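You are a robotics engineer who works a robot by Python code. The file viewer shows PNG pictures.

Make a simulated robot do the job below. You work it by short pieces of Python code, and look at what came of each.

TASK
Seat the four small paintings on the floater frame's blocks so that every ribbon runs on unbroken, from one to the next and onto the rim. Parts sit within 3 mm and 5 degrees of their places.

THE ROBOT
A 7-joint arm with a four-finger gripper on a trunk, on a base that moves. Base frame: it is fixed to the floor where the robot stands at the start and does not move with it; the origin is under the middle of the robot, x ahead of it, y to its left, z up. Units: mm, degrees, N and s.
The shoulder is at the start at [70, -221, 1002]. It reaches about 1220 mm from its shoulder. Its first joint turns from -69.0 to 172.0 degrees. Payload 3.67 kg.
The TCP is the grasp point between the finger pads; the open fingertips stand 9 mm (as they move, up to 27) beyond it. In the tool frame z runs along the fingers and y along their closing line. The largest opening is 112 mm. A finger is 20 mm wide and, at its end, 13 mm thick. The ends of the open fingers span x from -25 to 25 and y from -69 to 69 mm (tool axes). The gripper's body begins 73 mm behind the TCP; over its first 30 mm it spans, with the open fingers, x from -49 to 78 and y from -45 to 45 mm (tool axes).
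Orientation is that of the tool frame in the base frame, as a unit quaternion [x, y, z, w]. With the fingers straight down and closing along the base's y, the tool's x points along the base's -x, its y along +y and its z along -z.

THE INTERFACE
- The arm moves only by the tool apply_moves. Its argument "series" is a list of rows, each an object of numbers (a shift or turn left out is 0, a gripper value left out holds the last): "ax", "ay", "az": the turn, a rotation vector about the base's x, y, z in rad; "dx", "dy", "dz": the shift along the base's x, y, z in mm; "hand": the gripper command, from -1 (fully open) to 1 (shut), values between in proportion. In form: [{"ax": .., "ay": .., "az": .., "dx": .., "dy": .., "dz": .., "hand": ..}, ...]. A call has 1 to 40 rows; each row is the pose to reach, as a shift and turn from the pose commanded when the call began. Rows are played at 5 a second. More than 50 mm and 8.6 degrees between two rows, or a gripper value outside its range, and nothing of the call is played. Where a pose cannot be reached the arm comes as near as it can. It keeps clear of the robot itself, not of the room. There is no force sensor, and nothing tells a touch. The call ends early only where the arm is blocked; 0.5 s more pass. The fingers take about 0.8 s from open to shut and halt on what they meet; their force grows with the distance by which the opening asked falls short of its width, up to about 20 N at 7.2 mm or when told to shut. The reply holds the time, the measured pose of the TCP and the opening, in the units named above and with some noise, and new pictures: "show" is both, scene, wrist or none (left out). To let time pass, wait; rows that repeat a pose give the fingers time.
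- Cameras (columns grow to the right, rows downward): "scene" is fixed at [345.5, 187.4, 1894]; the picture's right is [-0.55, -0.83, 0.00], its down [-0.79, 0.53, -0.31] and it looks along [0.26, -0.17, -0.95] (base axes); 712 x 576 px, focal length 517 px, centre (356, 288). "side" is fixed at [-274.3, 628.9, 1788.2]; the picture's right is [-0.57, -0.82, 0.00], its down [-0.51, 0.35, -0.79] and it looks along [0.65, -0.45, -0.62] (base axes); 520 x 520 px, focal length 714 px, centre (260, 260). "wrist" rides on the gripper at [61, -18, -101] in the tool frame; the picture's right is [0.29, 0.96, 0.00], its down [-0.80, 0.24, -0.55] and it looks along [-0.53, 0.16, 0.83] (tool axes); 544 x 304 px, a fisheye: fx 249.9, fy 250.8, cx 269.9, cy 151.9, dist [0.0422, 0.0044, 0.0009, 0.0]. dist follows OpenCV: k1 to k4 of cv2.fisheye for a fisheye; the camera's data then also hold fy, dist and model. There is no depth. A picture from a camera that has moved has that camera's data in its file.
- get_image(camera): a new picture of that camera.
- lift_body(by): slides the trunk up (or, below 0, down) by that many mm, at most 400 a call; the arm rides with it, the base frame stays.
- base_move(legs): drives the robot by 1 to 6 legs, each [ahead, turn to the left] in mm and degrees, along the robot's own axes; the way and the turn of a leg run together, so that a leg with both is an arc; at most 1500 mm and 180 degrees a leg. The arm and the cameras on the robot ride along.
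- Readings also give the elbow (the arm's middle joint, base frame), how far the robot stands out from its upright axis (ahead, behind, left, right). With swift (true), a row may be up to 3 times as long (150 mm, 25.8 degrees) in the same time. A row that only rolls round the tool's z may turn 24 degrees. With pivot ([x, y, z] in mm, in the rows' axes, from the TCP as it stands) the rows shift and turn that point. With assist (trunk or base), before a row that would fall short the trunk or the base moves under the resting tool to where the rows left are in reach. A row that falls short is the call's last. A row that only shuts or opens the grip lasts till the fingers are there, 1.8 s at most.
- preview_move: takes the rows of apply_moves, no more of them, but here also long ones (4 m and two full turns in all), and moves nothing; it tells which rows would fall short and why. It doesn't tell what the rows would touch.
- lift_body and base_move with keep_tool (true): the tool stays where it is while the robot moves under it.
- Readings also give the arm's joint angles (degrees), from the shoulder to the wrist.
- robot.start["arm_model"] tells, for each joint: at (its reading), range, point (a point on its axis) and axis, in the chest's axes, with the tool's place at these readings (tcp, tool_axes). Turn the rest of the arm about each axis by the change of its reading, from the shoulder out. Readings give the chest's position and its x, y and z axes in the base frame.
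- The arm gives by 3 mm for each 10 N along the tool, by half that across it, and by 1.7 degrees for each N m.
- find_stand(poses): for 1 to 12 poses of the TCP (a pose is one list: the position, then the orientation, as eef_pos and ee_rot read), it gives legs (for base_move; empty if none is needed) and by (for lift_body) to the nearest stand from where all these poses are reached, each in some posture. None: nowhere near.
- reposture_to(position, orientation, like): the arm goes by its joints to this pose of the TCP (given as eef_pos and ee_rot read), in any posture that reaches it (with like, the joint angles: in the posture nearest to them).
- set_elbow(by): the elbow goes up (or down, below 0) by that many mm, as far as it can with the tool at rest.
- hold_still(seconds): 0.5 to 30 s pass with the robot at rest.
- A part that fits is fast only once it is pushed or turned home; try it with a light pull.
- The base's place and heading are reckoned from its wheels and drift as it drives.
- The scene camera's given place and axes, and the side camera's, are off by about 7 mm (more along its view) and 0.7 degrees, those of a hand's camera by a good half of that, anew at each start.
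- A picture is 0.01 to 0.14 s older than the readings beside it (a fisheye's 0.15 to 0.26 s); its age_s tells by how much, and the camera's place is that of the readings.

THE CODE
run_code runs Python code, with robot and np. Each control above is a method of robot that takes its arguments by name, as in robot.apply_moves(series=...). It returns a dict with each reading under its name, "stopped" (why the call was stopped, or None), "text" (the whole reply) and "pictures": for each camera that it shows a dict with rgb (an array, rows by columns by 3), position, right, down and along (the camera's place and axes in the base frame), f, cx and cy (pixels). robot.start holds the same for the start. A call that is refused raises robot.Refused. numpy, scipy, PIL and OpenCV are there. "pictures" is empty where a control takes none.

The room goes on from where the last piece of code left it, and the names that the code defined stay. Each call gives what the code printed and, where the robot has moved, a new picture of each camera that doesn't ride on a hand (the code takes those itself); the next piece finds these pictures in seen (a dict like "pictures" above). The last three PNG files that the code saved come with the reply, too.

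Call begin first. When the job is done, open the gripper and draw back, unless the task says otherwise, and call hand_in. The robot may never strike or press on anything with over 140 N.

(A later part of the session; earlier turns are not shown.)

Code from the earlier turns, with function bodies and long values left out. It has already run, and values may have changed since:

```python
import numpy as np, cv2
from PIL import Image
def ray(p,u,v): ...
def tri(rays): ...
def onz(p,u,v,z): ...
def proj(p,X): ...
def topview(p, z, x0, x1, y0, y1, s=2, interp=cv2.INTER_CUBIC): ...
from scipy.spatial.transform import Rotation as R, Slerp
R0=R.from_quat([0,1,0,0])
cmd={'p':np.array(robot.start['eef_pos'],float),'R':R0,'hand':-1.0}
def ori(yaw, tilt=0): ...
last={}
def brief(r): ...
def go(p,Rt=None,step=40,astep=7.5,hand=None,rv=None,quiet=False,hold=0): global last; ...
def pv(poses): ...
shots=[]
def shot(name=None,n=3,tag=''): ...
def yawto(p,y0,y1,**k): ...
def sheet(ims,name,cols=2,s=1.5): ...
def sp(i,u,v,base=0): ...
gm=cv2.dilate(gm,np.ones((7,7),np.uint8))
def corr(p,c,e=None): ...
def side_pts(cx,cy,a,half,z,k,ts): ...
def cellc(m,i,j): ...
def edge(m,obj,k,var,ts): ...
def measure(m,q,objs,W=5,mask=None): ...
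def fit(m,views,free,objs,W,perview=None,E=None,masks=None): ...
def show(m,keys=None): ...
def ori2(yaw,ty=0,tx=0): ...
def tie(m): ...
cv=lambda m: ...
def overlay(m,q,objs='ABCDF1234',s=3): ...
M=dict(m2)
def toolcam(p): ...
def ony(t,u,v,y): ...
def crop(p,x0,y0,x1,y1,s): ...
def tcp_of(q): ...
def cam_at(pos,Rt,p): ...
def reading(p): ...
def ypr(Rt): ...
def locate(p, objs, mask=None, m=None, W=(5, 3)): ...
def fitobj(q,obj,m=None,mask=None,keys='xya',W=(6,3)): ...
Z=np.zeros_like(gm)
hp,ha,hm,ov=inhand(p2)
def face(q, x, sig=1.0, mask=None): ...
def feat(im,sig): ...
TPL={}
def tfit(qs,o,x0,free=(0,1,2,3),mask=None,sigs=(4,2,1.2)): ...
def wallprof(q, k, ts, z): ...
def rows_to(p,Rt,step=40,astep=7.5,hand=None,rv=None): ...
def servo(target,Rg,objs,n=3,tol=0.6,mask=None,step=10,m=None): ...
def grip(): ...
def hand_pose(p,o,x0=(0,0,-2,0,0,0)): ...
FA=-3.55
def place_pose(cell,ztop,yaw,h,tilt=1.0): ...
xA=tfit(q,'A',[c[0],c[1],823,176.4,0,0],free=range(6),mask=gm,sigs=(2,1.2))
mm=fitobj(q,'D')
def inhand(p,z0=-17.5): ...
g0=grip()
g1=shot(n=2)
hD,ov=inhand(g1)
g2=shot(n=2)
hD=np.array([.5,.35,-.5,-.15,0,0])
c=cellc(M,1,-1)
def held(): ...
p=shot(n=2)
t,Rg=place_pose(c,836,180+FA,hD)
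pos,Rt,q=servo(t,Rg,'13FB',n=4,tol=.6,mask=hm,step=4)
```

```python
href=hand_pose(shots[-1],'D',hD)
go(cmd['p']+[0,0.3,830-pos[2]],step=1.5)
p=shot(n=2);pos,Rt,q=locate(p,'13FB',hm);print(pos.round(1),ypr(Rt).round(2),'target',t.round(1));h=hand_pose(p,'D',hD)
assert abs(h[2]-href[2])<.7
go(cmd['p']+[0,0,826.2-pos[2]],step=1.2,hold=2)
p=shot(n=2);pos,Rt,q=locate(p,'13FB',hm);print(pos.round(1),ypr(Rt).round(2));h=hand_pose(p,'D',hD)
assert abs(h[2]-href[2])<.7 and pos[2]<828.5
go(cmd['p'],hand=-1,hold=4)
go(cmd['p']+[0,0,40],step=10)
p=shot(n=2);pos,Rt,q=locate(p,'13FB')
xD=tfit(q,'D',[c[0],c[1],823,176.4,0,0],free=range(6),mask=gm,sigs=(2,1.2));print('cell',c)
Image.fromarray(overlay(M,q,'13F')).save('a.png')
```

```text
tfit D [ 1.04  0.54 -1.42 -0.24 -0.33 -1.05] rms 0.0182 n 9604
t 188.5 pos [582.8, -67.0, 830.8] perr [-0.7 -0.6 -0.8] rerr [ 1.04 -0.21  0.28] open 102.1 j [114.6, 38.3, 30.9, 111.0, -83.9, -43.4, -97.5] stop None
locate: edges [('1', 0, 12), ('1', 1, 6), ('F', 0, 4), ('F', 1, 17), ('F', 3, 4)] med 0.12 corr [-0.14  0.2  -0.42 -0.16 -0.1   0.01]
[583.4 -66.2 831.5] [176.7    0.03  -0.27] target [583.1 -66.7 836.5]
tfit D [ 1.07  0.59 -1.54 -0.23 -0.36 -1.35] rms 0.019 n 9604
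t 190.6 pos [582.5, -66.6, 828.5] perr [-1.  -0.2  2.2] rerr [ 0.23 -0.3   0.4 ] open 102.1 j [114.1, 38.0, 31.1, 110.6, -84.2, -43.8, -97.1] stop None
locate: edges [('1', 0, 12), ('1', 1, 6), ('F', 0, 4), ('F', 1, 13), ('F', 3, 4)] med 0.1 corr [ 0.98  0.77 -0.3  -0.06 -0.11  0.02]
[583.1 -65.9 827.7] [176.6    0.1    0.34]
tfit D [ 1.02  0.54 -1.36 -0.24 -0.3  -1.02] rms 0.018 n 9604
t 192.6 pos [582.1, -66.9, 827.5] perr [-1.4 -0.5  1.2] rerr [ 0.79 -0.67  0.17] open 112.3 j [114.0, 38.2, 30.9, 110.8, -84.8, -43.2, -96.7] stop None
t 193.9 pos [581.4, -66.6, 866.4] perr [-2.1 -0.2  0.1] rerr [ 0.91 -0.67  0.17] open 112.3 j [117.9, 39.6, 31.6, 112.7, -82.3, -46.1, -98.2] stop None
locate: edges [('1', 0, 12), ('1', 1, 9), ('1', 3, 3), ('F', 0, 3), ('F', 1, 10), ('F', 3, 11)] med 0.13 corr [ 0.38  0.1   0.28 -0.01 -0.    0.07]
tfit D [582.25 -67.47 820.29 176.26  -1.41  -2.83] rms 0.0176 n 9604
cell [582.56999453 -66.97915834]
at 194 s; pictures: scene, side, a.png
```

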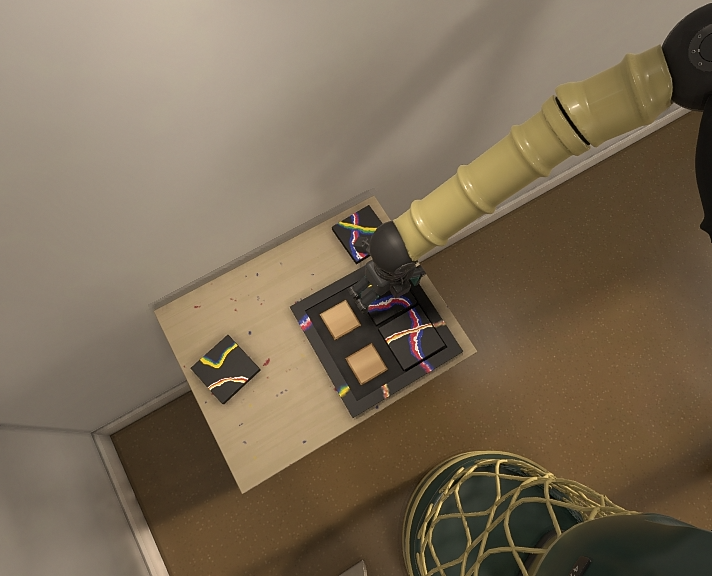

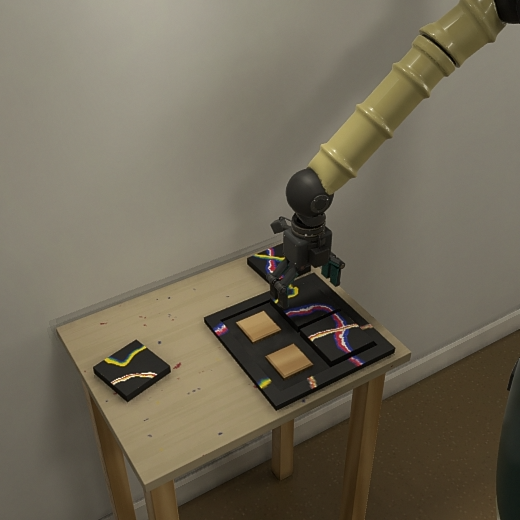

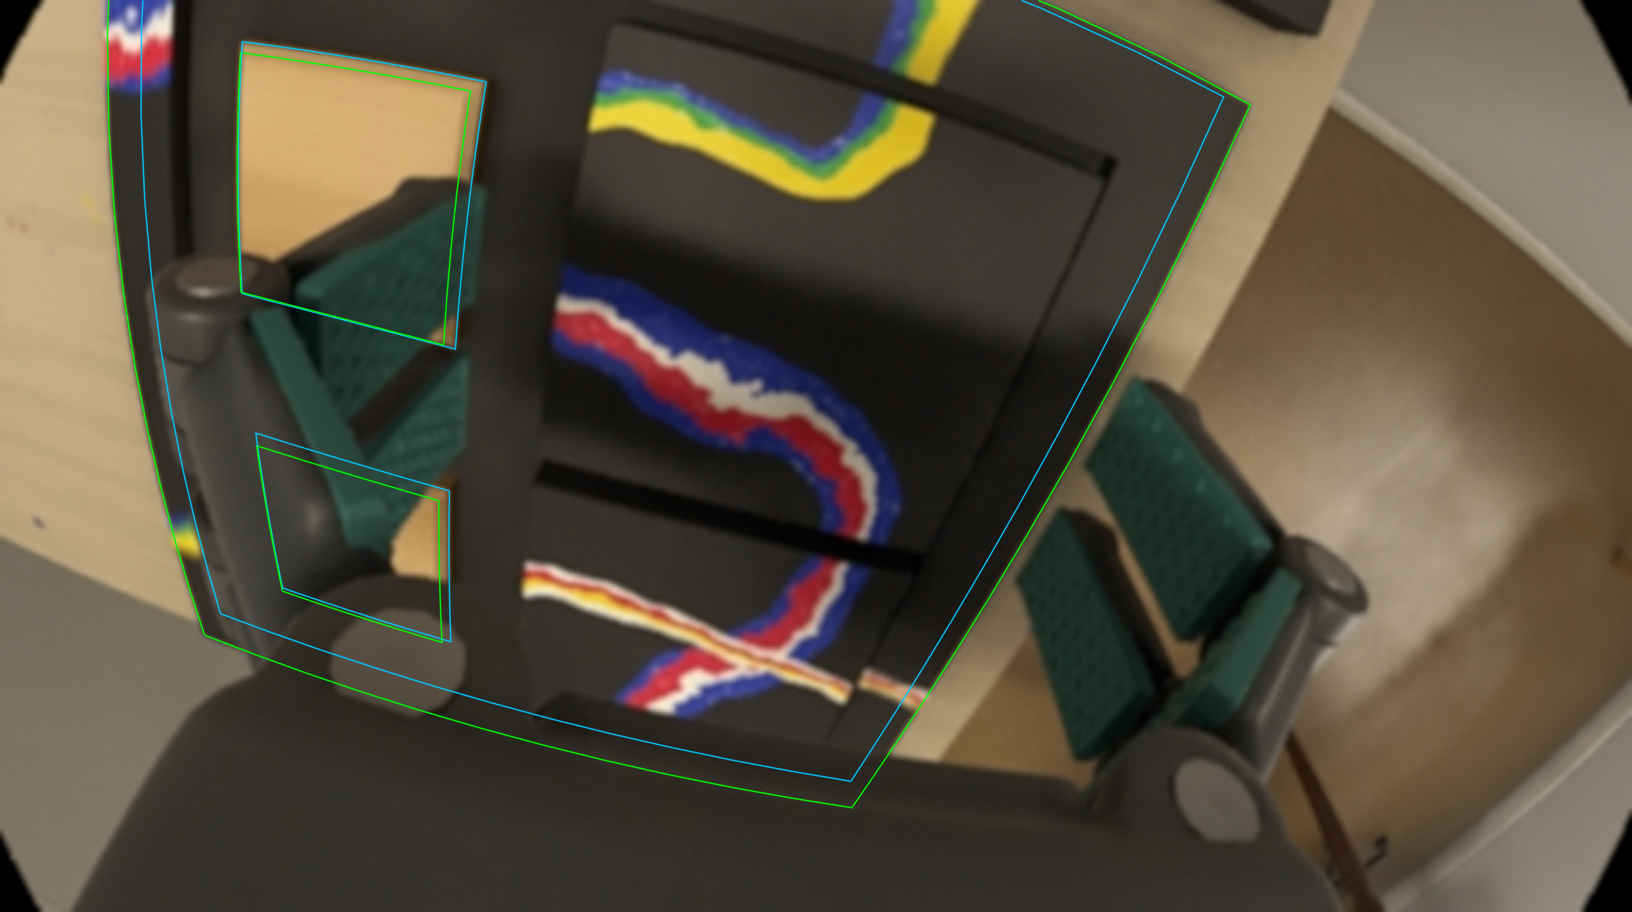

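```python
go(cmd['p']+[0,0,15])
yawto([640,-100,880],180+FA,M['Ba'],astep=8)
go([M['Bx']-2,M['By'],860],ori(M['Ba']),step=20)
pos,Rt,q=servo([M['Bx'],M['By'],838],M['Ba'],'BCF',n=3,tol=1)
mm=fitobj(q,'B')
def servo(target,Rg,objs,n=3,tol=0.6,mask=None,step=10,m=None):
    target=np.array(target,float)
    if not isinstance(Rg,R): Rg=ori(Rg)
    for i in range(n):
        p=shot(n=2);pos,Rt,q=locate(p,objs,mask,m)
        e=target-pos;er=(Rg*Rt.inv()).as_rotvec()
        print(' at',pos.round(1),ypr(Rt).round(2),'err',e.round(1))
        if (abs(e).max()<tol and np.degrees(abs(er).max())<.4) or i==n-1: break
        g=np.where(abs(e)>4,1,.7)
        go(cmd['p']+e*g,R.from_rotvec(er*(.6 if np.linalg.norm(er)<.015 else 1))*cmd['R'],step=step,quiet=True,hold=1)
    return pos,Rt,q
pos,Rt,q=servo([mm['Bx'],mm['By'],818.5],mm['Ba'],'BCF',n=4,step=5,m=mm,tol=.9)
Image.fromarray(overlay(mm,q,'BF')).save('a.png')
```

```text
t 195.0 pos [581.6, -68.1, 882.0] perr [-1.9 -1.7  0.7] rerr [ 0.91 -0.67  0.17] open 112.3 j [119.4, 39.9, 31.6, 113.2, -81.1, -47.0, -98.9] stop None
t 200.2 pos [638.3, -100.6, 879.2] perr [-1.7 -0.6 -0.8] rerr [-0.23  0.12  0.27] open 112.3 j [125.6, 27.1, 13.7, 106.1, -56.7, -32.8, 57.4] stop None
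t 201.9 pos [724.9, -108.4, 859.3] perr [-2.   1.6 -0.7] rerr [-0.23  0.12  0.27] open 112.3 j [118.4, 29.5, 18.5, 92.2, -52.6, -39.4, 47.7] stop None
locate: edges [('B', 0, 8), ('B', 1, 10), ('B', 2, 8), ('B', 3, 3), ('F', 0, 23), ('F', 1, 3)] med 0.11 corr [ 0.62 -0.65 -0.47 -0.04 -0.02 -0.03]
 at [ 726.  -109.5  858.3] [-0.35  0.07 -0.25] err [  2.9  -0.5 -20.3]
locate: edges [('B', 0, 8), ('B', 1, 7), ('B', 2, 10), ('F', 0, 23)] med 0.09 corr [ 0.22  0.11 -0.26 -0.    0.   -0.04]
 at [ 728.9 -110.4  838.9] [-0.34  0.08 -0.16] err [ 0.   0.5 -0.9]
fit B [(0, 1, 8), (1, 1, 7), (2, 0, 10)] med 0.08 [ 728.88 -109.98   -0.61]
locate: edges [('B', 0, 8), ('B', 1, 7), ('B', 2, 10), ('F', 0, 23)] med 0.08 corr [ 0.14  0.09 -0.26 -0.   -0.   -0.05]
 at [ 728.9 -110.5  838.8] [-0.35  0.07 -0.16] err [ -0.    0.5 -20.3]
locate: edges [('B', 0, 7), ('B', 1, 2), ('B', 2, 9), ('F', 0, 23)] med 0.08 corr [ 1.52  0.26 -0.51 -0.    0.01 -0.05]
 at [ 729.6 -111.7  819.1] [-0.89  0.21 -0.23] err [-0.8  1.7 -0.6]
locate: edges [('B', 0, 6), ('B', 1, 2), ('B', 2, 7), ('F', 0, 23)] med 0.08 corr [ 0.49 -0.24 -0.42 -0.01  0.01 -0.05]
 at [ 728.6 -108.7  817.5] [-0.91 -0.1   0.25] err [ 0.3 -1.3  1. ]
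locate: edges [('B', 0, 6), ('B', 1, 2), ('B', 2, 9), ('F', 0, 23)] med 0.09 corr [ 0.52 -0.05 -0.25 -0.01  0.01 -0.1 ]
 at [ 728.6 -110.   818.3] [-0.38 -0.1   0.28] err [ 0.3 -0.   0.2]
at 209 s; pictures: scene, side, a.png
```

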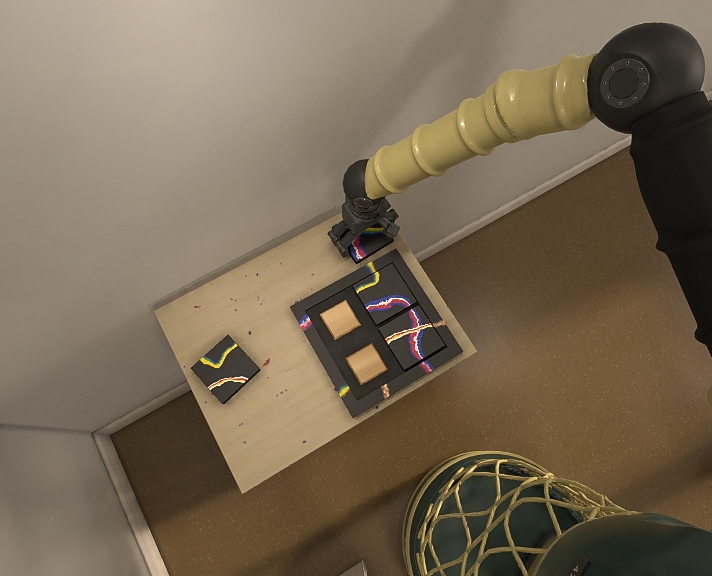

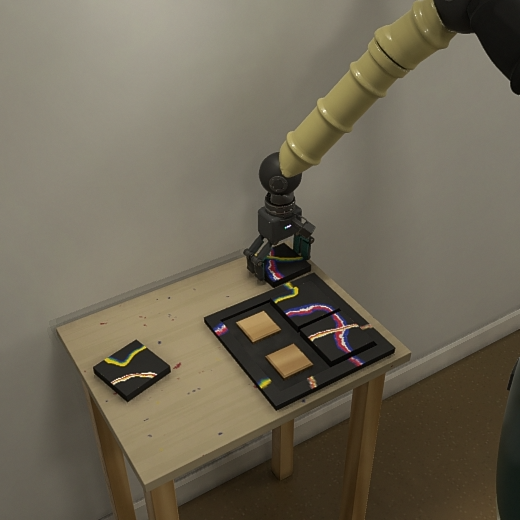

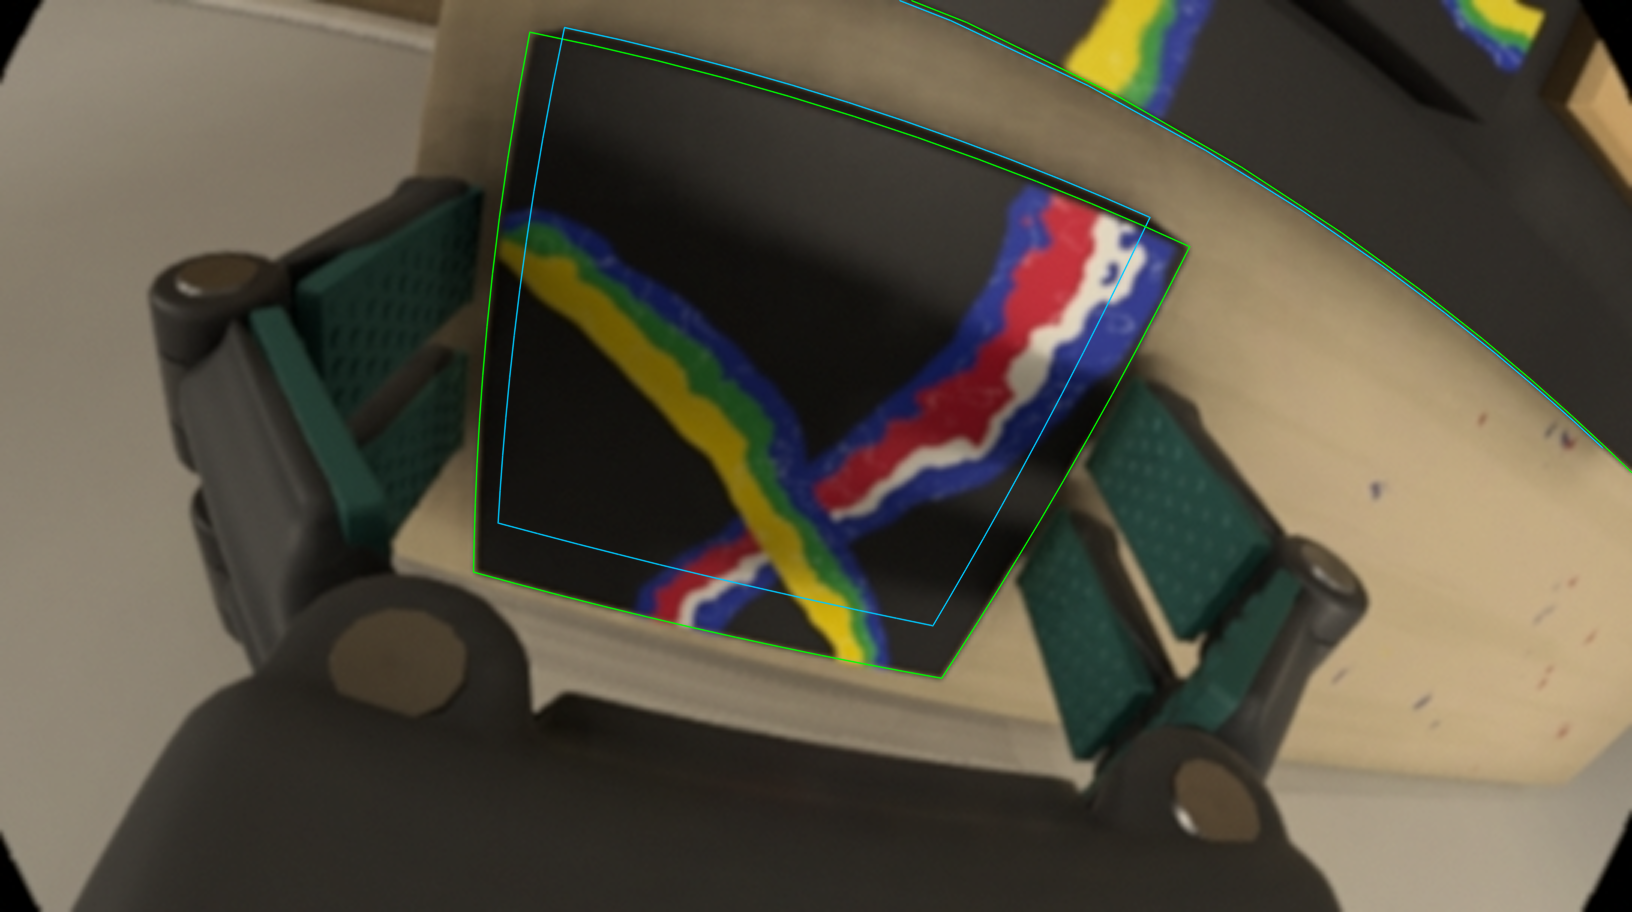

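```python
g0=grip()
go(cmd['p']+[0,0,14],step=4)
g1=shot(n=2)
hB,ov=inhand(g1)
TPL['B']=face(cam_at(np.zeros(3),R0,g1),hB)[0]
hand_pose(g0,'B',hB)
go(cmd['p']+[0,10,17],step=6);held()
go([715,45,850],step=12);held()
g2=shot(n=2);hand_pose(g2,'B',hB);print(inhand(g2)[0])
c=cellc(M,1,1)
go([640,45,850],step=12);held()
go([c[0],c[1],849],ori(FA-90),astep=4,step=12);held()
p=shot(n=2);h=hand_pose(p,'B',hB)
t,Rg=place_pose(c,836,FA-90,hB);print(t,ypr(Rg))
pos,Rt,q=servo(t,Rg,'3FC',n=5,tol=.6,mask=hm,step=4)
Image.fromarray(overlay(M,q,'13F')).save('a.png')
```

```text
opening 102.2
t 212.8 pos [729.6, -108.7, 831.8] perr [ 0.1  1.2 -1.9] rerr [-0.37  0.28  0.27] open 102.2 j [115.8, 29.2, 18.8, 90.5, -52.7, -38.2, 47.3] stop None
fit A [(0, 1, 8), (1, 1, 5), (2, 0, 6), (3, 1, 3)] med 0.44 [ -1.63  -0.22   0.56 -16.03]
tfit B [-1.63 -0.22  0.01  0.57  0.01  0.01] rms 0.0021 n 9604
t 214.6 pos [728.9, -98.6, 849.2] perr [-0.6  1.3 -1.5] rerr [-0.37  0.28  0.27] open 102.2 j [116.9, 29.0, 19.5, 91.0, -52.6, -39.5, 47.9] stop None
t 217.5 pos [714.9, 45.5, 851.3] perr [-0.1  0.5  1.3] rerr [-0.02  0.16  0.27] open 102.2 j [113.8, 17.7, 24.6, 86.8, -48.9, -40.5, 55.2] stop None
tfit B [-1.69 -0.26  0.1   0.63  0.19  0.01] rms 0.0062 n 9604
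fit A [(0, 1, 8), (1, 1, 4), (3, 1, 4)] med 0.14 [  0.89   0.17   0.02 -18.05]
[ 0.88532084  0.1672407  -2.00900718  0.02372681  0.          0.        ]
t 220.0 pos [637.9, 45.5, 850.3] perr [-2.1  0.5  0.3] rerr [-0.37  0.28  0.15] open 102.2 j [118.3, 15.3, 21.2, 98.1, -51.6, -33.8, 63.4] stop None
t 225.1 pos [587.8, 43.3, 850.2] perr [-1.7  0.7  1.2] rerr [0.25 0.24 0.31] open 102.2 j [124.2, -0.5, 6.9, 105.3, -15.1, -19.9, 131.3] stop None
tfit B [-1.53 -0.15 -0.09  0.51 -0.24 -0.01] rms 0.0109 n 9604
[589.62275066  40.97842225 835.99027286] [-94.1145549   0.          0.       ]
locate: edges [('3', 1, 12), ('3', 2, 7), ('F', 0, 7), ('F', 1, 3), ('F', 2, 7)] med 0.14 corr [-0.04  0.34 -1.09  0.02 -0.08  0.03]
 at [588.5  43.  849.4] [-93.16   0.25  -0.19] err [  1.1  -2.1 -13.4]
locate: edges [('3', 1, 12), ('3', 2, 6), ('F', 0, 5), ('F', 1, 3), ('F', 2, 9)] med 0.13 corr [-0.28  0.11 -0.28  0.05 -0.07  0.01]
 at [589.9  41.7 835.7] [-94.18   0.06   0.18] err [-0.3 -0.7  0.3]
locate: edges [('3', 1, 12), ('3', 2, 6), ('F', 0, 5), ('F', 1, 3), ('F', 2, 8)] med 0.11 corr [-0.33  0.23 -0.18  0.04 -0.06  0.01]
 at [589.9  41.7 835.7] [-94.18   0.05   0.16] err [-0.2 -0.8  0.3]
locate: edges [('3', 1, 12), ('3', 2, 7), ('F', 0, 6), ('F', 1, 3), ('F', 2, 8)] med 0.17 corr [-0.29 -0.13 -0.95  0.03 -0.1   0.02]
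 at [589.5  41.1 835.5] [-94.16  -0.35  -0.17] err [ 0.1 -0.1  0.5]
at 231 s; pictures: scene, side, a.png
```

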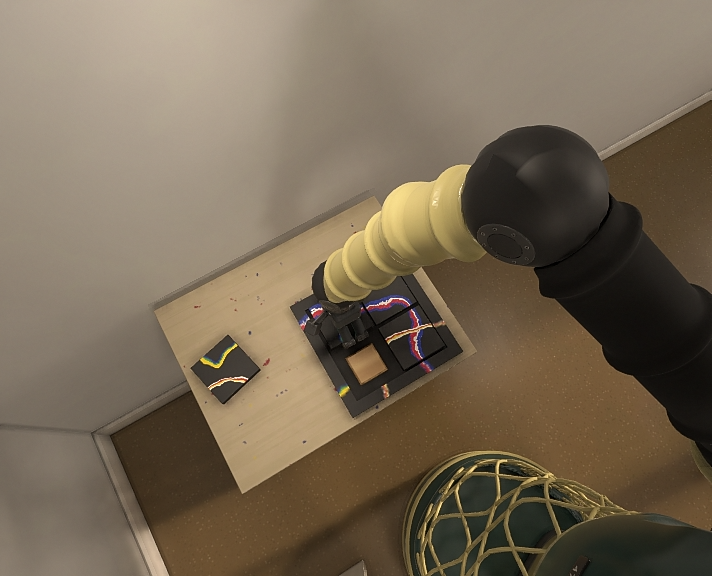

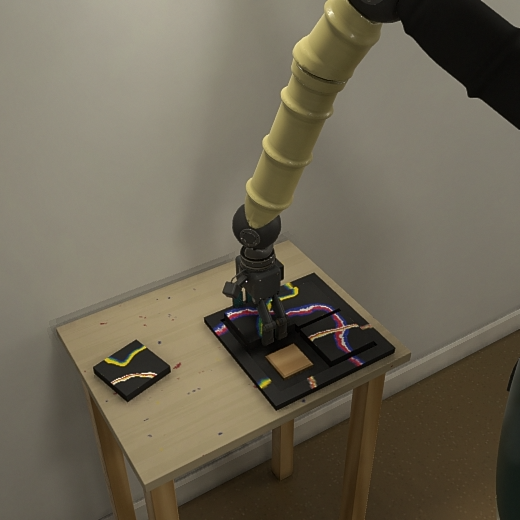

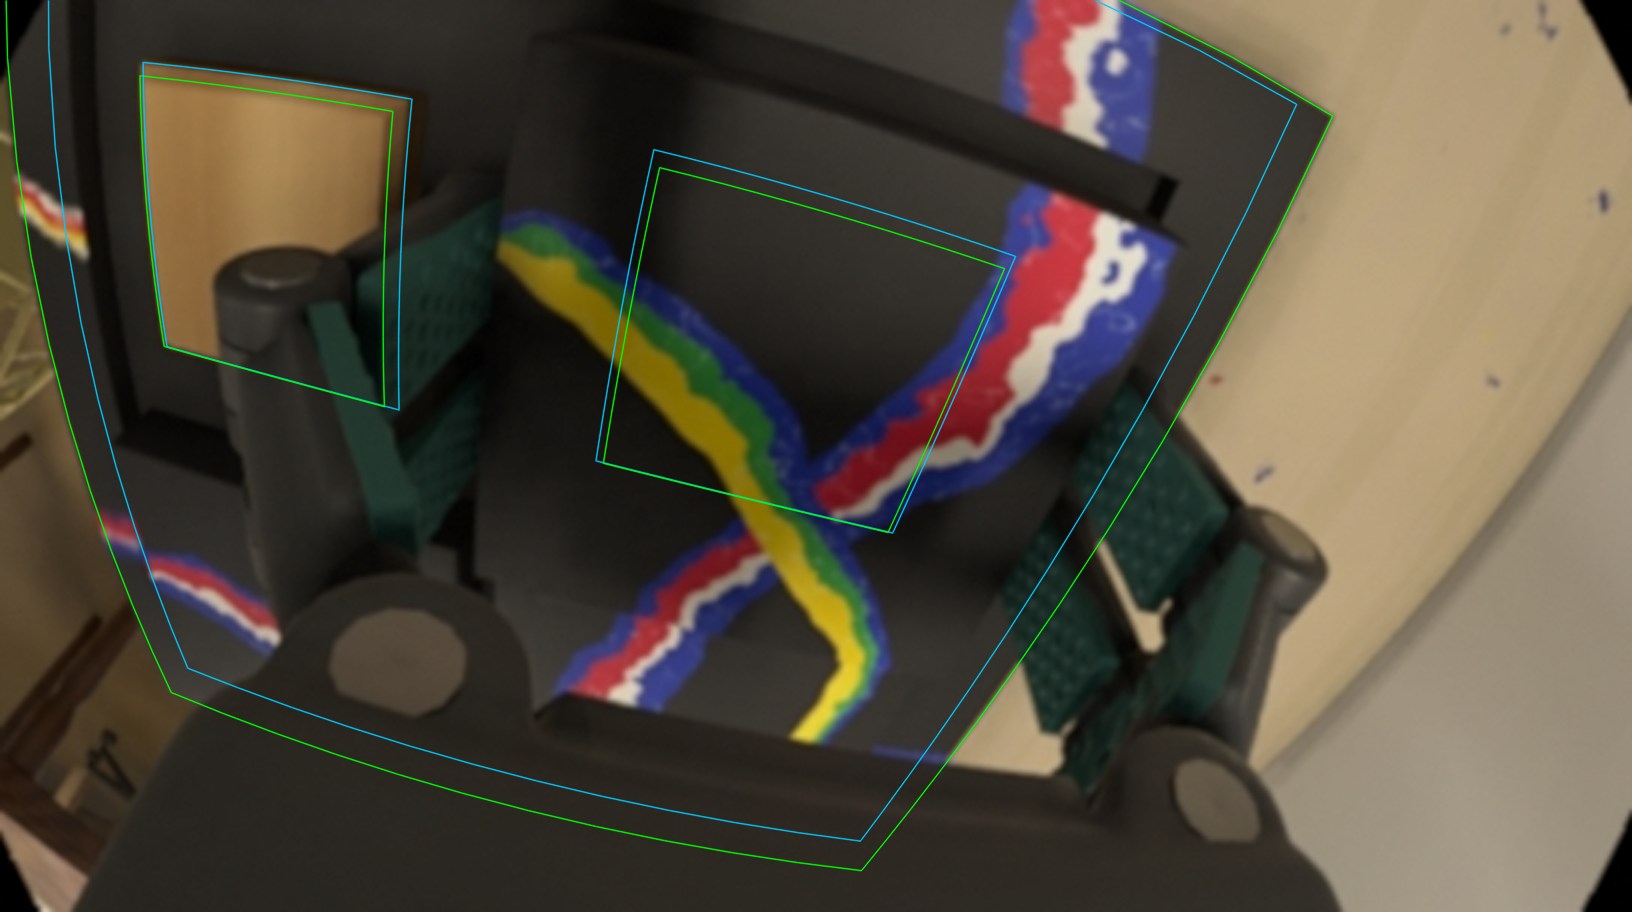

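```python
hB,ov=inhand(g0);print(hB)
TPL['B']=face(cam_at(np.zeros(3),R0,g0),hB)[0]
href=hand_pose(shots[-1],'B',hB)
tfit(cam_at(np.zeros(3),R0,g0),'B',hB,sigs=(2,1.2))
Image.fromarray(ov).save('b.png')
t,Rg=place_pose(c,834.5,FA-90,hB);print(t,ypr(Rg))
pos,Rt,q=servo(t,Rg,'3FC',n=5,tol=.6,mask=hm,step=4)
Image.fromarray(overlay(M,q,'13F')).save('a.png')
```

```text
fit A [(0, 1, 8), (1, 1, 3), (2, 0, 8), (3, 1, 2)] med 0.13 [  0.13  -0.02   0.11 -17.51]
[ 0.12972878 -0.01533    -1.46602998  0.10967746  0.          0.        ]
tfit B [ 0.25  0.06 -1.6   0.04 -0.27 -0.  ] rms 0.0108 n 9604
tfit B [ 0.13 -0.02 -1.47  0.11  0.    0.  ] rms 0.0 n 9604
[589.54809878  42.74554889 835.96602998] [-93.65967746   0.           0.        ]
locate: edges [('3', 1, 12), ('3', 2, 7), ('F', 0, 6), ('F', 1, 3), ('F', 2, 8)] med 0.17 corr [-0.24 -0.15 -0.92  0.03 -0.11  0.02]
 at [589.6  41.  835.5] [-94.17  -0.35  -0.16] err [-0.   1.7  0.4]
locate: edges [('3', 1, 12), ('3', 2, 7), ('F', 0, 4), ('F', 1, 3), ('F', 2, 8)] med 0.16 corr [ 0.52 -0.1   0.29  0.06 -0.21  0.02]
 at [589.1  42.3 836.2] [-93.66   0.     0.21] err [ 0.4  0.4 -0.2]
at 233 s; pictures: scene, side, b.png, a.png
```

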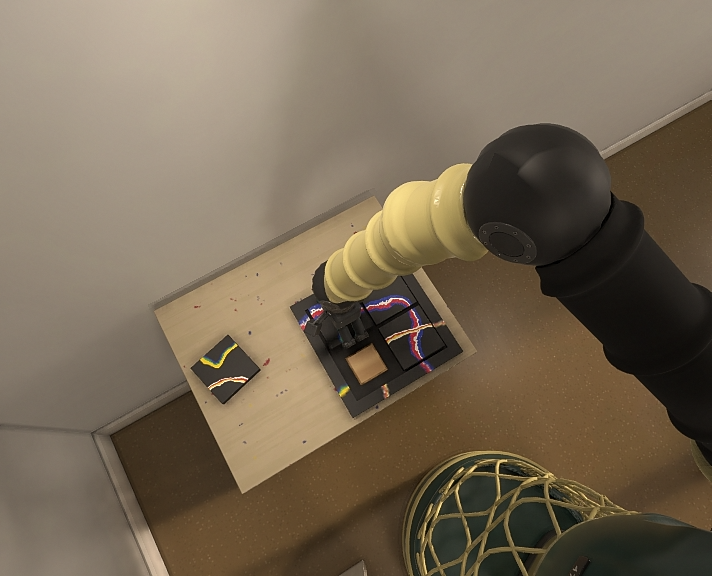

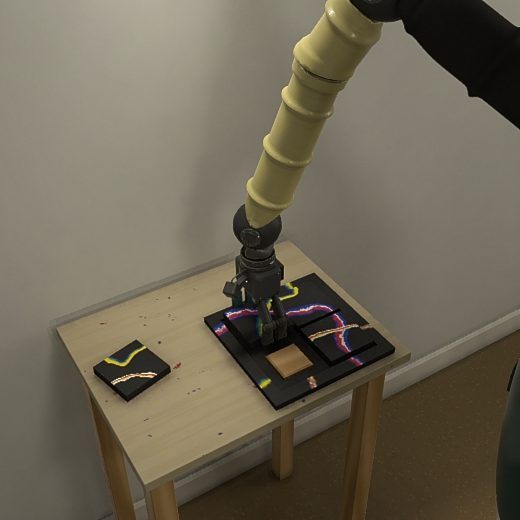

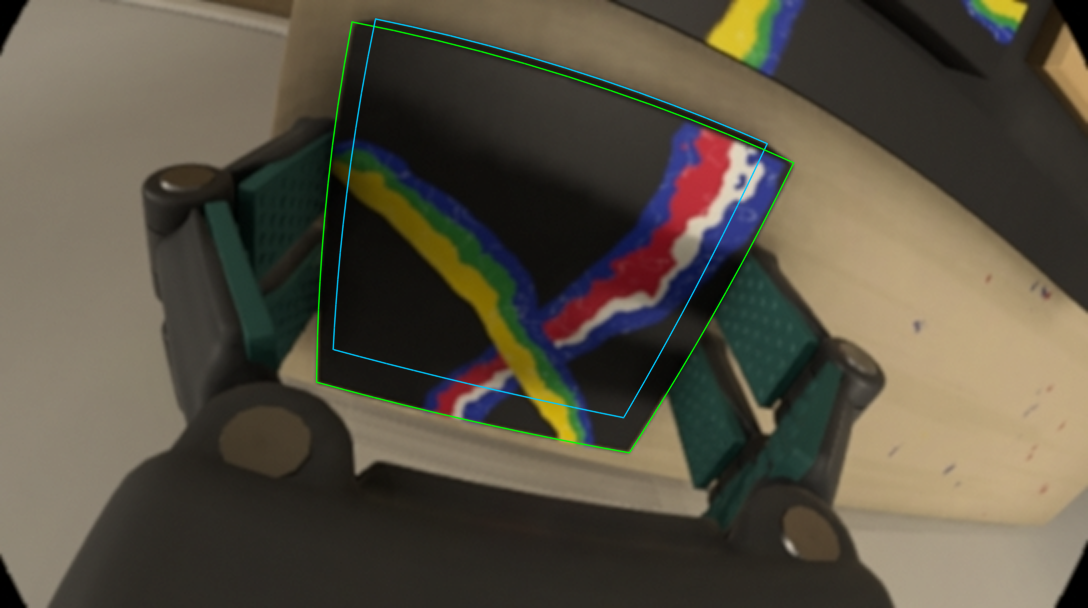

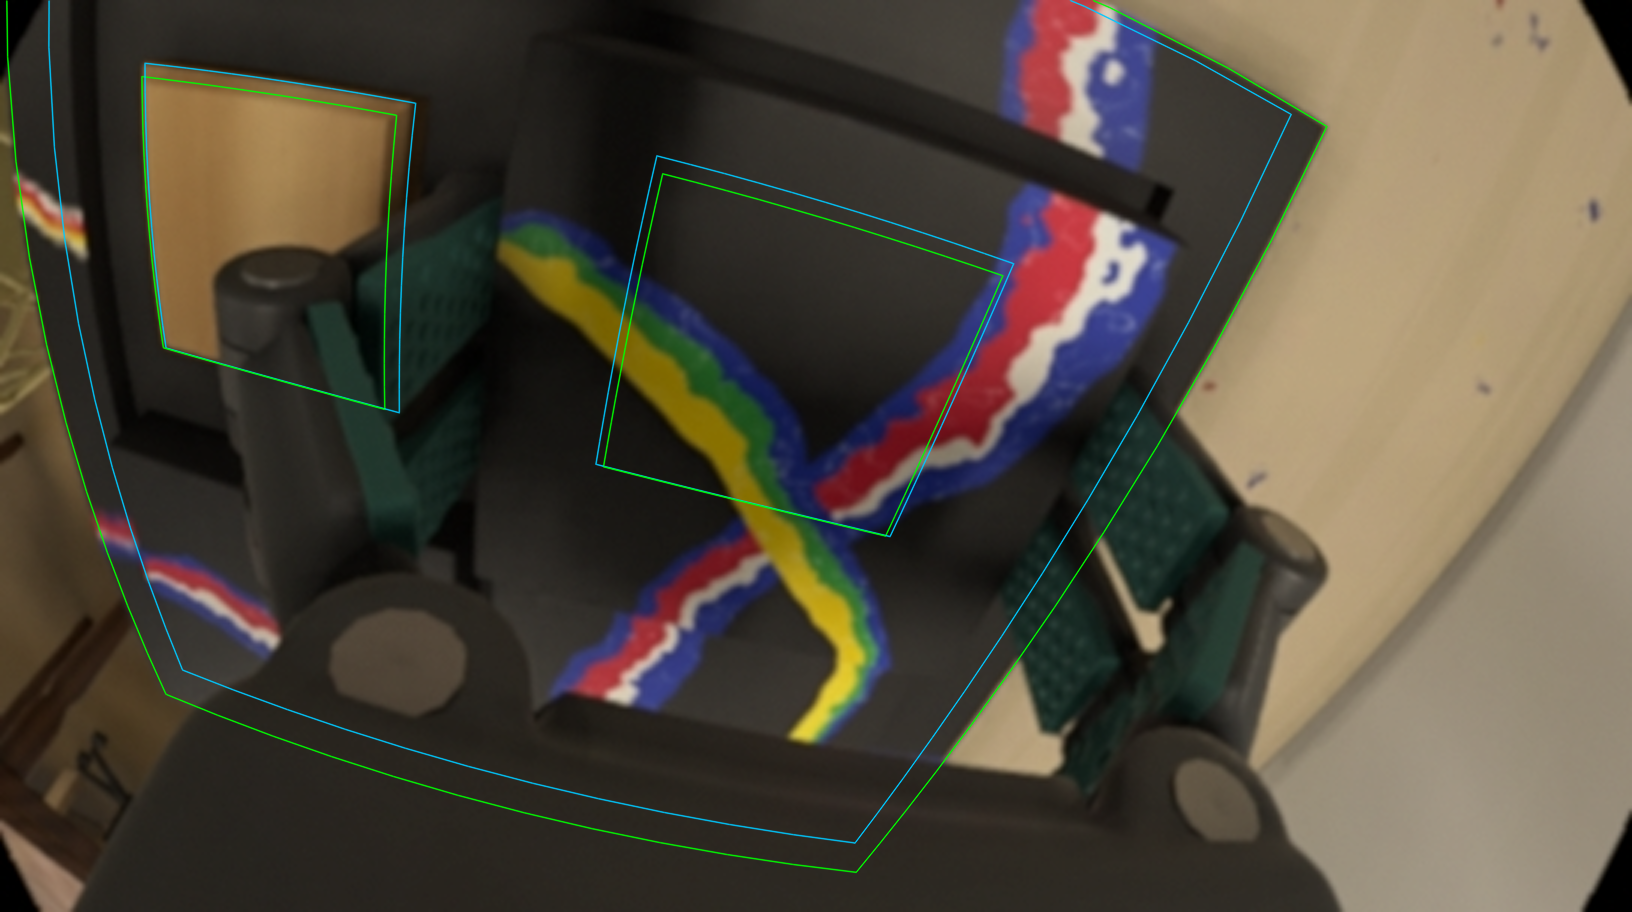

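```python
go(cmd['p']+[0.2,0.2,831.5-pos[2]],step=1.5)
p=shot(n=2);pos,Rt,q=locate(p,'3FC',hm);print(pos.round(1),ypr(Rt).round(2),'target',t.round(1));h=hand_pose(p,'B',hB)
assert abs(h[2]-href[2])<.7
go(cmd['p']+[0,0,828.6-pos[2]],step=1.2,hold=2)
p=shot(n=2);pos,Rt,q=locate(p,'3FC',hm);print(pos.round(1),ypr(Rt).round(2));h=hand_pose(p,'B',hB)
assert abs(h[2]-href[2])<.7 and pos[2]<830
go(cmd['p'],hand=-1,hold=4)
go(cmd['p']+[0,0,40],step=10)
p=shot(n=2);pos,Rt,q=locate(p,'3FC')
xB=tfit(q,'B',[c[0],c[1],823,FA-90,0,0],free=range(6),mask=gm,sigs=(2,1.2));print('cell',c)
Image.fromarray(overlay(M,q,'3F')).save('a.png')
```

```text
t 233.4 pos [589.8, 43.2, 833.5] perr [-0.3  1.7  1.9] rerr [0.03 0.16 0.56] open 102.2 j [122.5, -1.2, 6.3, 104.5, -14.6, -18.6, 131.4] stop None
locate: edges [('3', 1, 12), ('3', 2, 6), ('F', 0, 5), ('F', 1, 3), ('F', 2, 8)] med 0.15 corr [ 0.2  -0.23 -0.33  0.03 -0.13  0.01]
[589.8  42.2 832.5] [-93.63   0.14   0.17] target [589.5  42.7 836. ]
tfit B [ 0.27  0.06 -1.62  0.04 -0.25 -0.  ] rms 0.0108 n 9604
t 235.3 pos [588.5, 42.0, 827.6] perr [-1.6  0.5 -0.1] rerr [ 0.26 -0.09  0.56] open 102.2 j [121.8, -0.9, 6.6, 104.4, -16.7, -18.2, 133.3] stop None
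locate: edges [('3', 1, 12), ('3', 2, 6), ('F', 0, 4), ('F', 1, 3), ('F', 2, 2)] med 0.07 corr [-0.08  0.17  0.48  0.02 -0.02  0.02]
[589.   42.3 827.9] [-93.64   0.01   0.09]
tfit B [ 0.29  0.07 -1.65  0.05 -0.24  0.  ] rms 0.0107 n 9604
t 237.3 pos [588.8, 41.8, 827.3] perr [-1.3  0.3 -0.4] rerr [0.11 0.08 0.47] open 111.7 j [121.8, -0.8, 6.6, 104.3, -16.7, -18.3, 133.2] stop None
t 238.5 pos [588.8, 40.8, 867.0] perr [-1.3 -0.7 -0.7] rerr [0.11 0.08 0.47] open 111.7 j [125.8, -0.4, 6.9, 106.1, -15.7, -20.4, 132.3] stop None
locate: edges [('3', 0, 3), ('3', 1, 12), ('3', 2, 9), ('F', 0, 11), ('F', 1, 3), ('F', 2, 6)] med 0.14 corr [ 0.64 -0.17 -0.36 -0.   -0.03  0.05]
tfit B [589.46  42.31 822.55 -93.5   -0.03  -0.04] rms 0.0125 n 9604
cell [589.52451946  42.61706316]
at 239 s; pictures: scene, side, a.png
```

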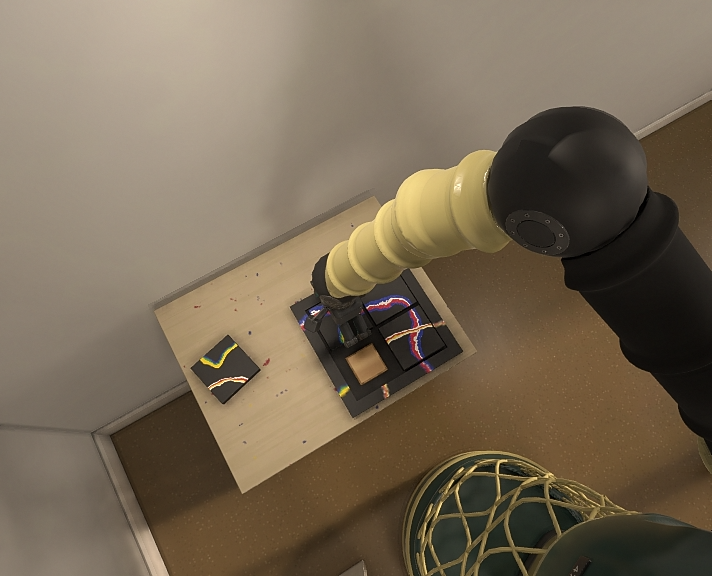

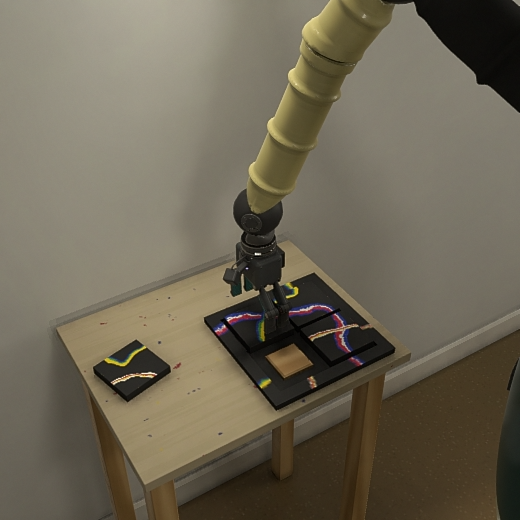

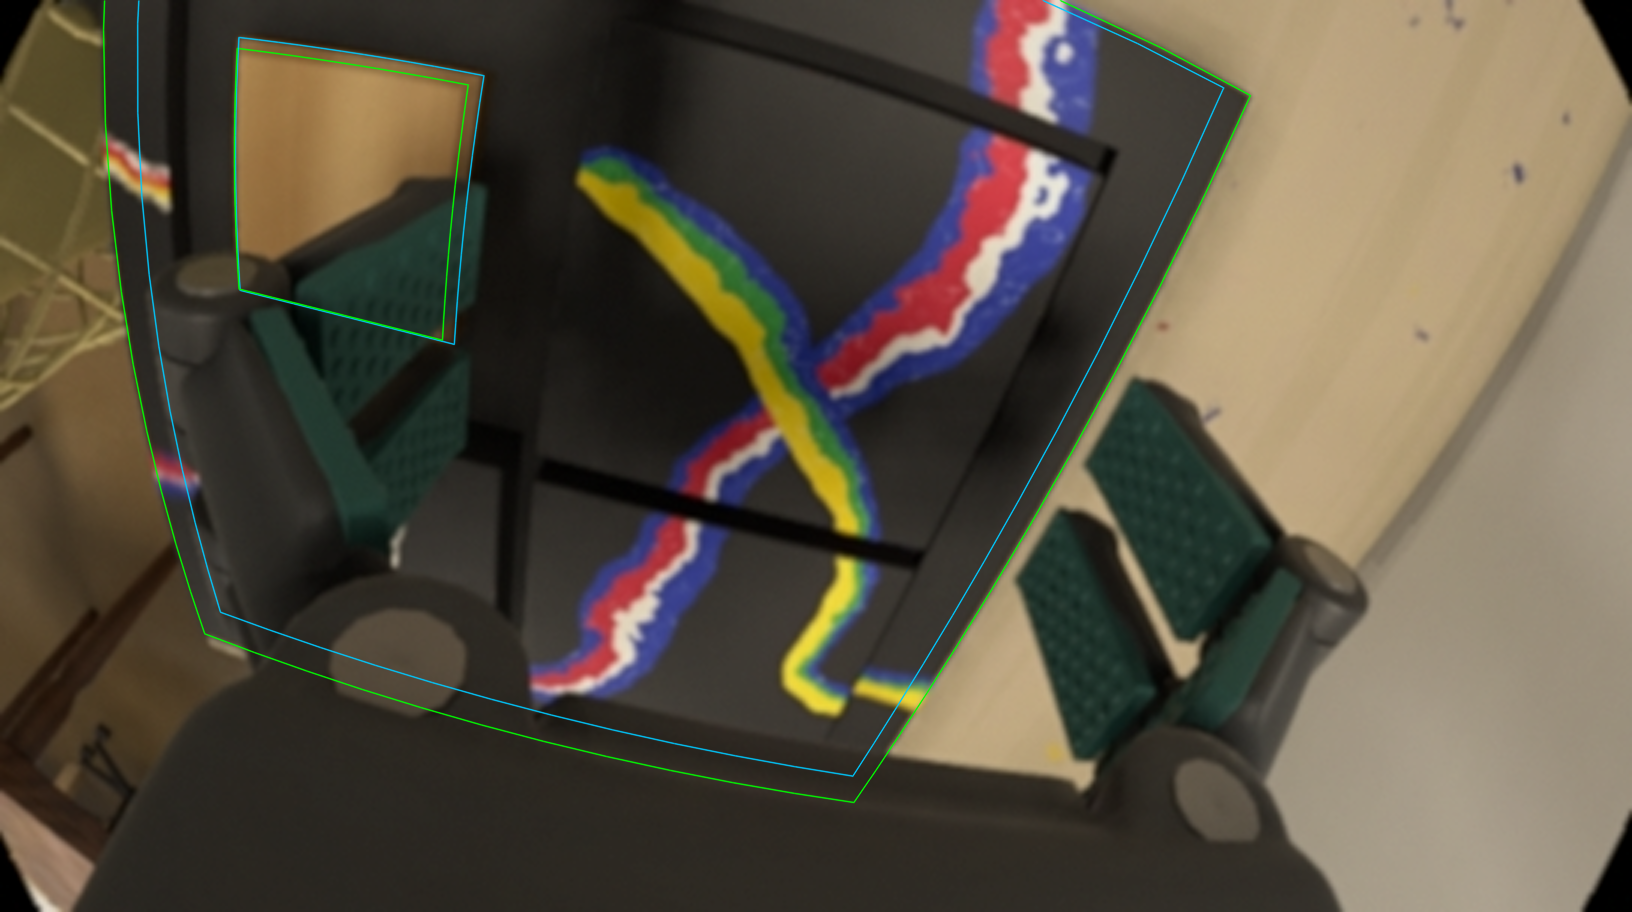

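```python
go(cmd['p']+[0,0,10])
yC=M['Ca']-90
go([M['Cx'],M['Cy'],865],ori(yC),step=30)
pos,Rt,q=servo([M['Cx'],M['Cy'],838],yC,'CF',n=3,tol=1)
mm=fitobj(q,'C')
pos,Rt,q=servo([mm['Cx'],mm['Cy'],822],mm['Ca']-90,'C',n=5,step=5,m=mm,tol=.6)
Image.fromarray(overlay(mm,q,'CF')).save('a.png')
```

```text
t 239.7 pos [589.4, 39.2, 877.1] perr [-0.7 -2.3 -0.6] rerr [ 0.19 -0.01  0.39] open 111.7 j [126.9, -0.2, 7.0, 106.6, -15.5, -21.1, 132.0] stop None
t 242.1 pos [635.8, 299.5, 865.6] perr [1.1 1.2 0.6] rerr [-0.09  0.07  0.18] open 111.7 j [114.5, -12.8, 17.3, 75.0, -16.2, -40.6, 129.7] stop None
locate: edges [('C', 0, 6), ('C', 2, 7), ('C', 3, 10), ('F', 1, 5)] med 0.08 corr [-0.48  0.34  0.77  0.01 -0.01 -0.  ]
 at [635.  299.7 864.9] [-79.12   0.08  -0.2 ] err [ -0.3  -1.4 -26.9]
locate: edges [('C', 0, 5), ('C', 3, 10), ('F', 1, 8), ('F', 2, 2)] med 0.13 corr [-0.26  0.47  0.3  -0.02  0.02 -0.17]
 at [634.8 299.3 839.1] [-79.31   0.02  -0.19] err [-0.1 -1.  -1.1]
locate: edges [('C', 0, 5), ('C', 3, 10), ('F', 1, 8), ('F', 2, 2)] med 0.13 corr [-0.17  0.35  0.66 -0.02  0.02 -0.16]
 at [634.3 298.  838.4] [-79.25   0.06  -0.16] err [ 0.4  0.2 -0.4]
fit C [(0, 1, 5), (3, 1, 10)] med 0.02 [634.76 298.28  10.5 ]
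locate: edges [('C', 0, 5), ('C', 3, 10)] med 0.07 corr [ 0.09 -0.08  0.13  0.   -0.01 -0.02]
 at [634.5 297.6 837.8] [-79.1    0.08  -0.13] err [  0.3   0.7 -15.8]
locate: edges [('C', 0, 3), ('C', 3, 9)] med 0.06 corr [-0.02  0.81 -0.7   0.01 -0.01 -0.01]
 at [634.1 298.2 821.2] [-79.08   0.05  -0.16] err [0.7 0.1 0.8]
locate: edges [('C', 0, 2), ('C', 3, 9)] med 0.06 corr [ 0.2  -0.04  0.19 -0.   -0.01 -0.01]
 at [634.5 298.2 822.1] [-79.63  -0.26   0.13] err [ 0.2  0.1 -0.1]
at 250 s; pictures: scene, side, a.png
```

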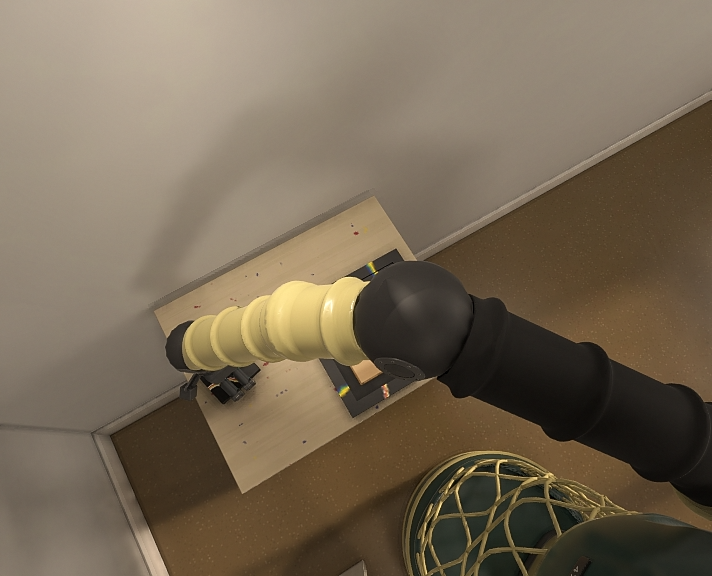

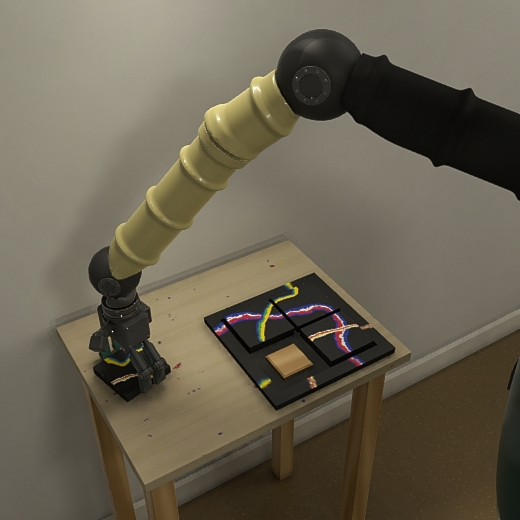

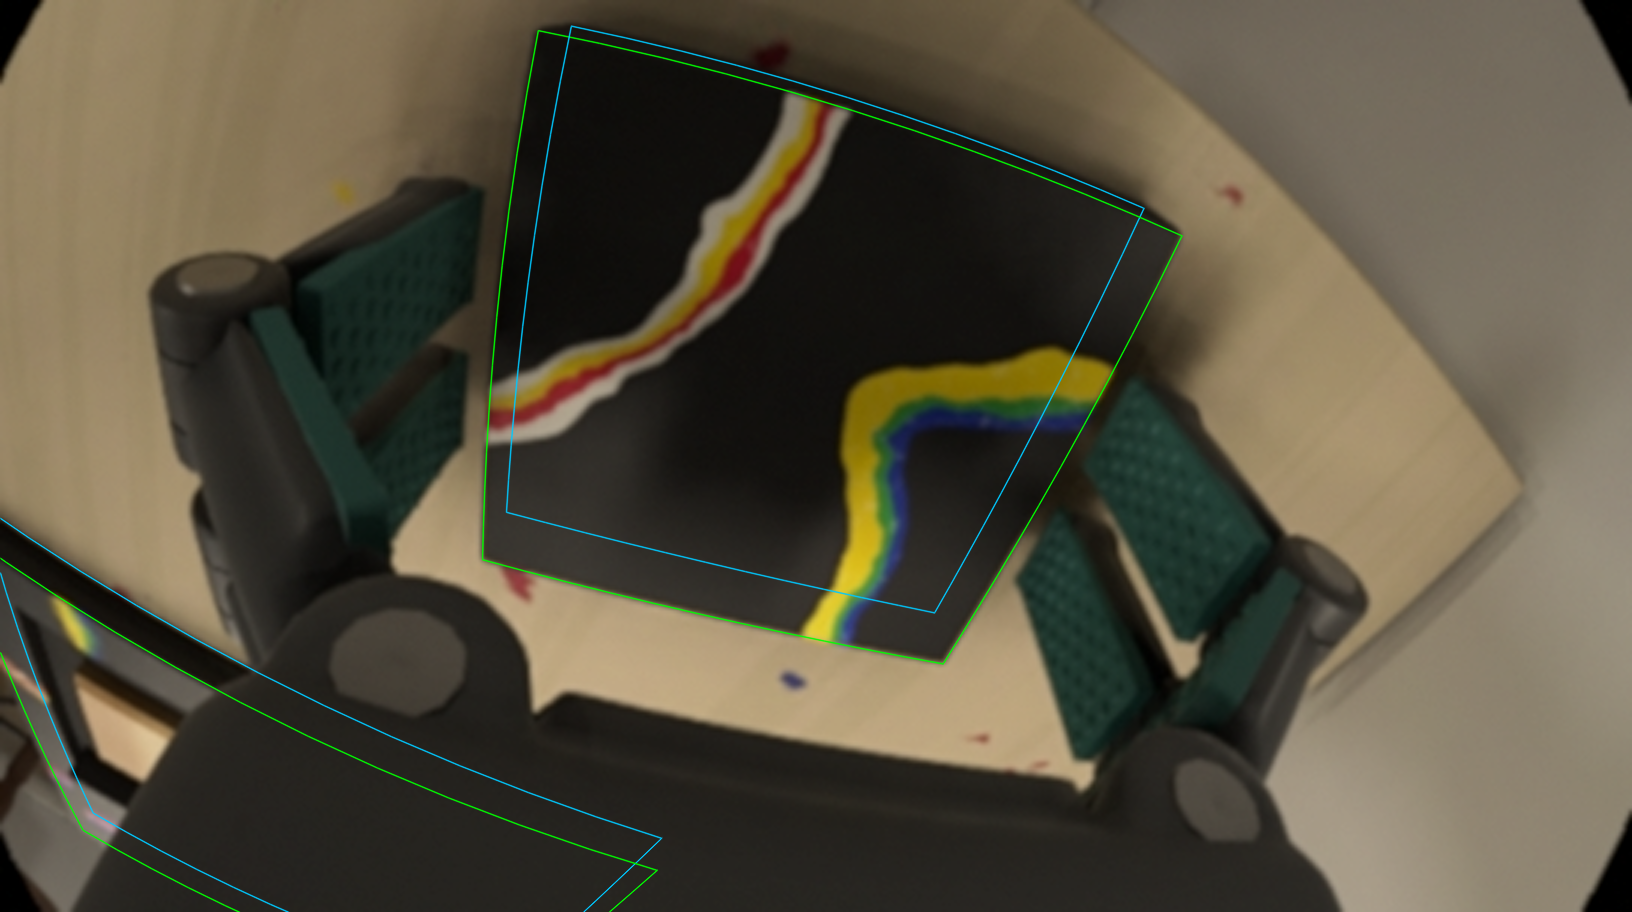

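```python
g0=grip()
hC,ov=inhand(g0,-21.5);print(hC)
TPL['C']=face(cam_at(np.zeros(3),R0,g0),hC)[0]
go(cmd['p']+[0,0,9],step=3);held()
g1=shot(n=2);hand_pose(g1,'C',hC)
go([570,270,832],ori(-45),astep=3,step=8);held()
g2=shot(n=2);hand_pose(g2,'C',hC);print(inhand(g2,-21.5)[0])
go([490,225,832],ori(FA),astep=3,step=8);held()
g3=shot(n=2);hand_pose(g3,'C',hC);h3,ov=inhand(g3,-21.5);print(h3)
Image.fromarray(ov).save('a.png')
```

```text
opening 102.1
fit A [(0, 1, 10), (1, 1, 3), (3, 1, 3)] med 0.04 [  0.02   0.16   0.07 -21.29]
[ 0.01746455  0.16316194 -5.25193264  0.07227874  0.          0.        ]
t 252.8 pos [634.3, 298.7, 830.1] perr [-0.8  1.6 -0.9] rerr [-0.09  0.25  0.29] open 102.1 j [111.7, -13.9, 15.5, 73.8, -15.5, -38.7, 129.9] stop None
tfit C [ 0.02  0.17 -5.27  0.08  0.02  0.01] rms 0.002 n 9604
t 256.3 pos [570.2, 269.1, 831.7] perr [ 0.2 -0.9 -0.3] rerr [0.09 0.21 0.23] open 102.1 j [115.3, -10.0, 21.3, 86.6, -28.3, -32.6, 106.9] stop None
tfit C [ 0.06  0.16 -5.3   0.08  0.06 -0.07] rms 0.0068 n 9604
fit A [(0, 1, 10), (1, 1, 3), (3, 1, 3)] med 0.04 [  0.06   0.21   0.05 -21.35]
[ 0.05716377  0.21363605 -5.30874065  0.05251577  0.          0.        ]
t 260.0 pos [488.9, 224.4, 832.2] perr [-1.1 -0.6  0.2] rerr [-0.11  0.    0.34] open 102.1 j [119.2, -7.0, 24.9, 101.3, -45.1, -26.5, 83.2] stop None
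tfit C [ 0.01  0.16 -5.18  0.03 -0.08 -0.15] rms 0.009 n 9604
fit A [(0, 1, 10), (1, 1, 3), (3, 1, 5)] med 0.05 [  0.09   0.16   0.09 -21.35]
[ 0.09089575  0.16030865 -5.30849854  0.09041861  0.          0.        ]
at 261 s; pictures: scene, side, a.png
```

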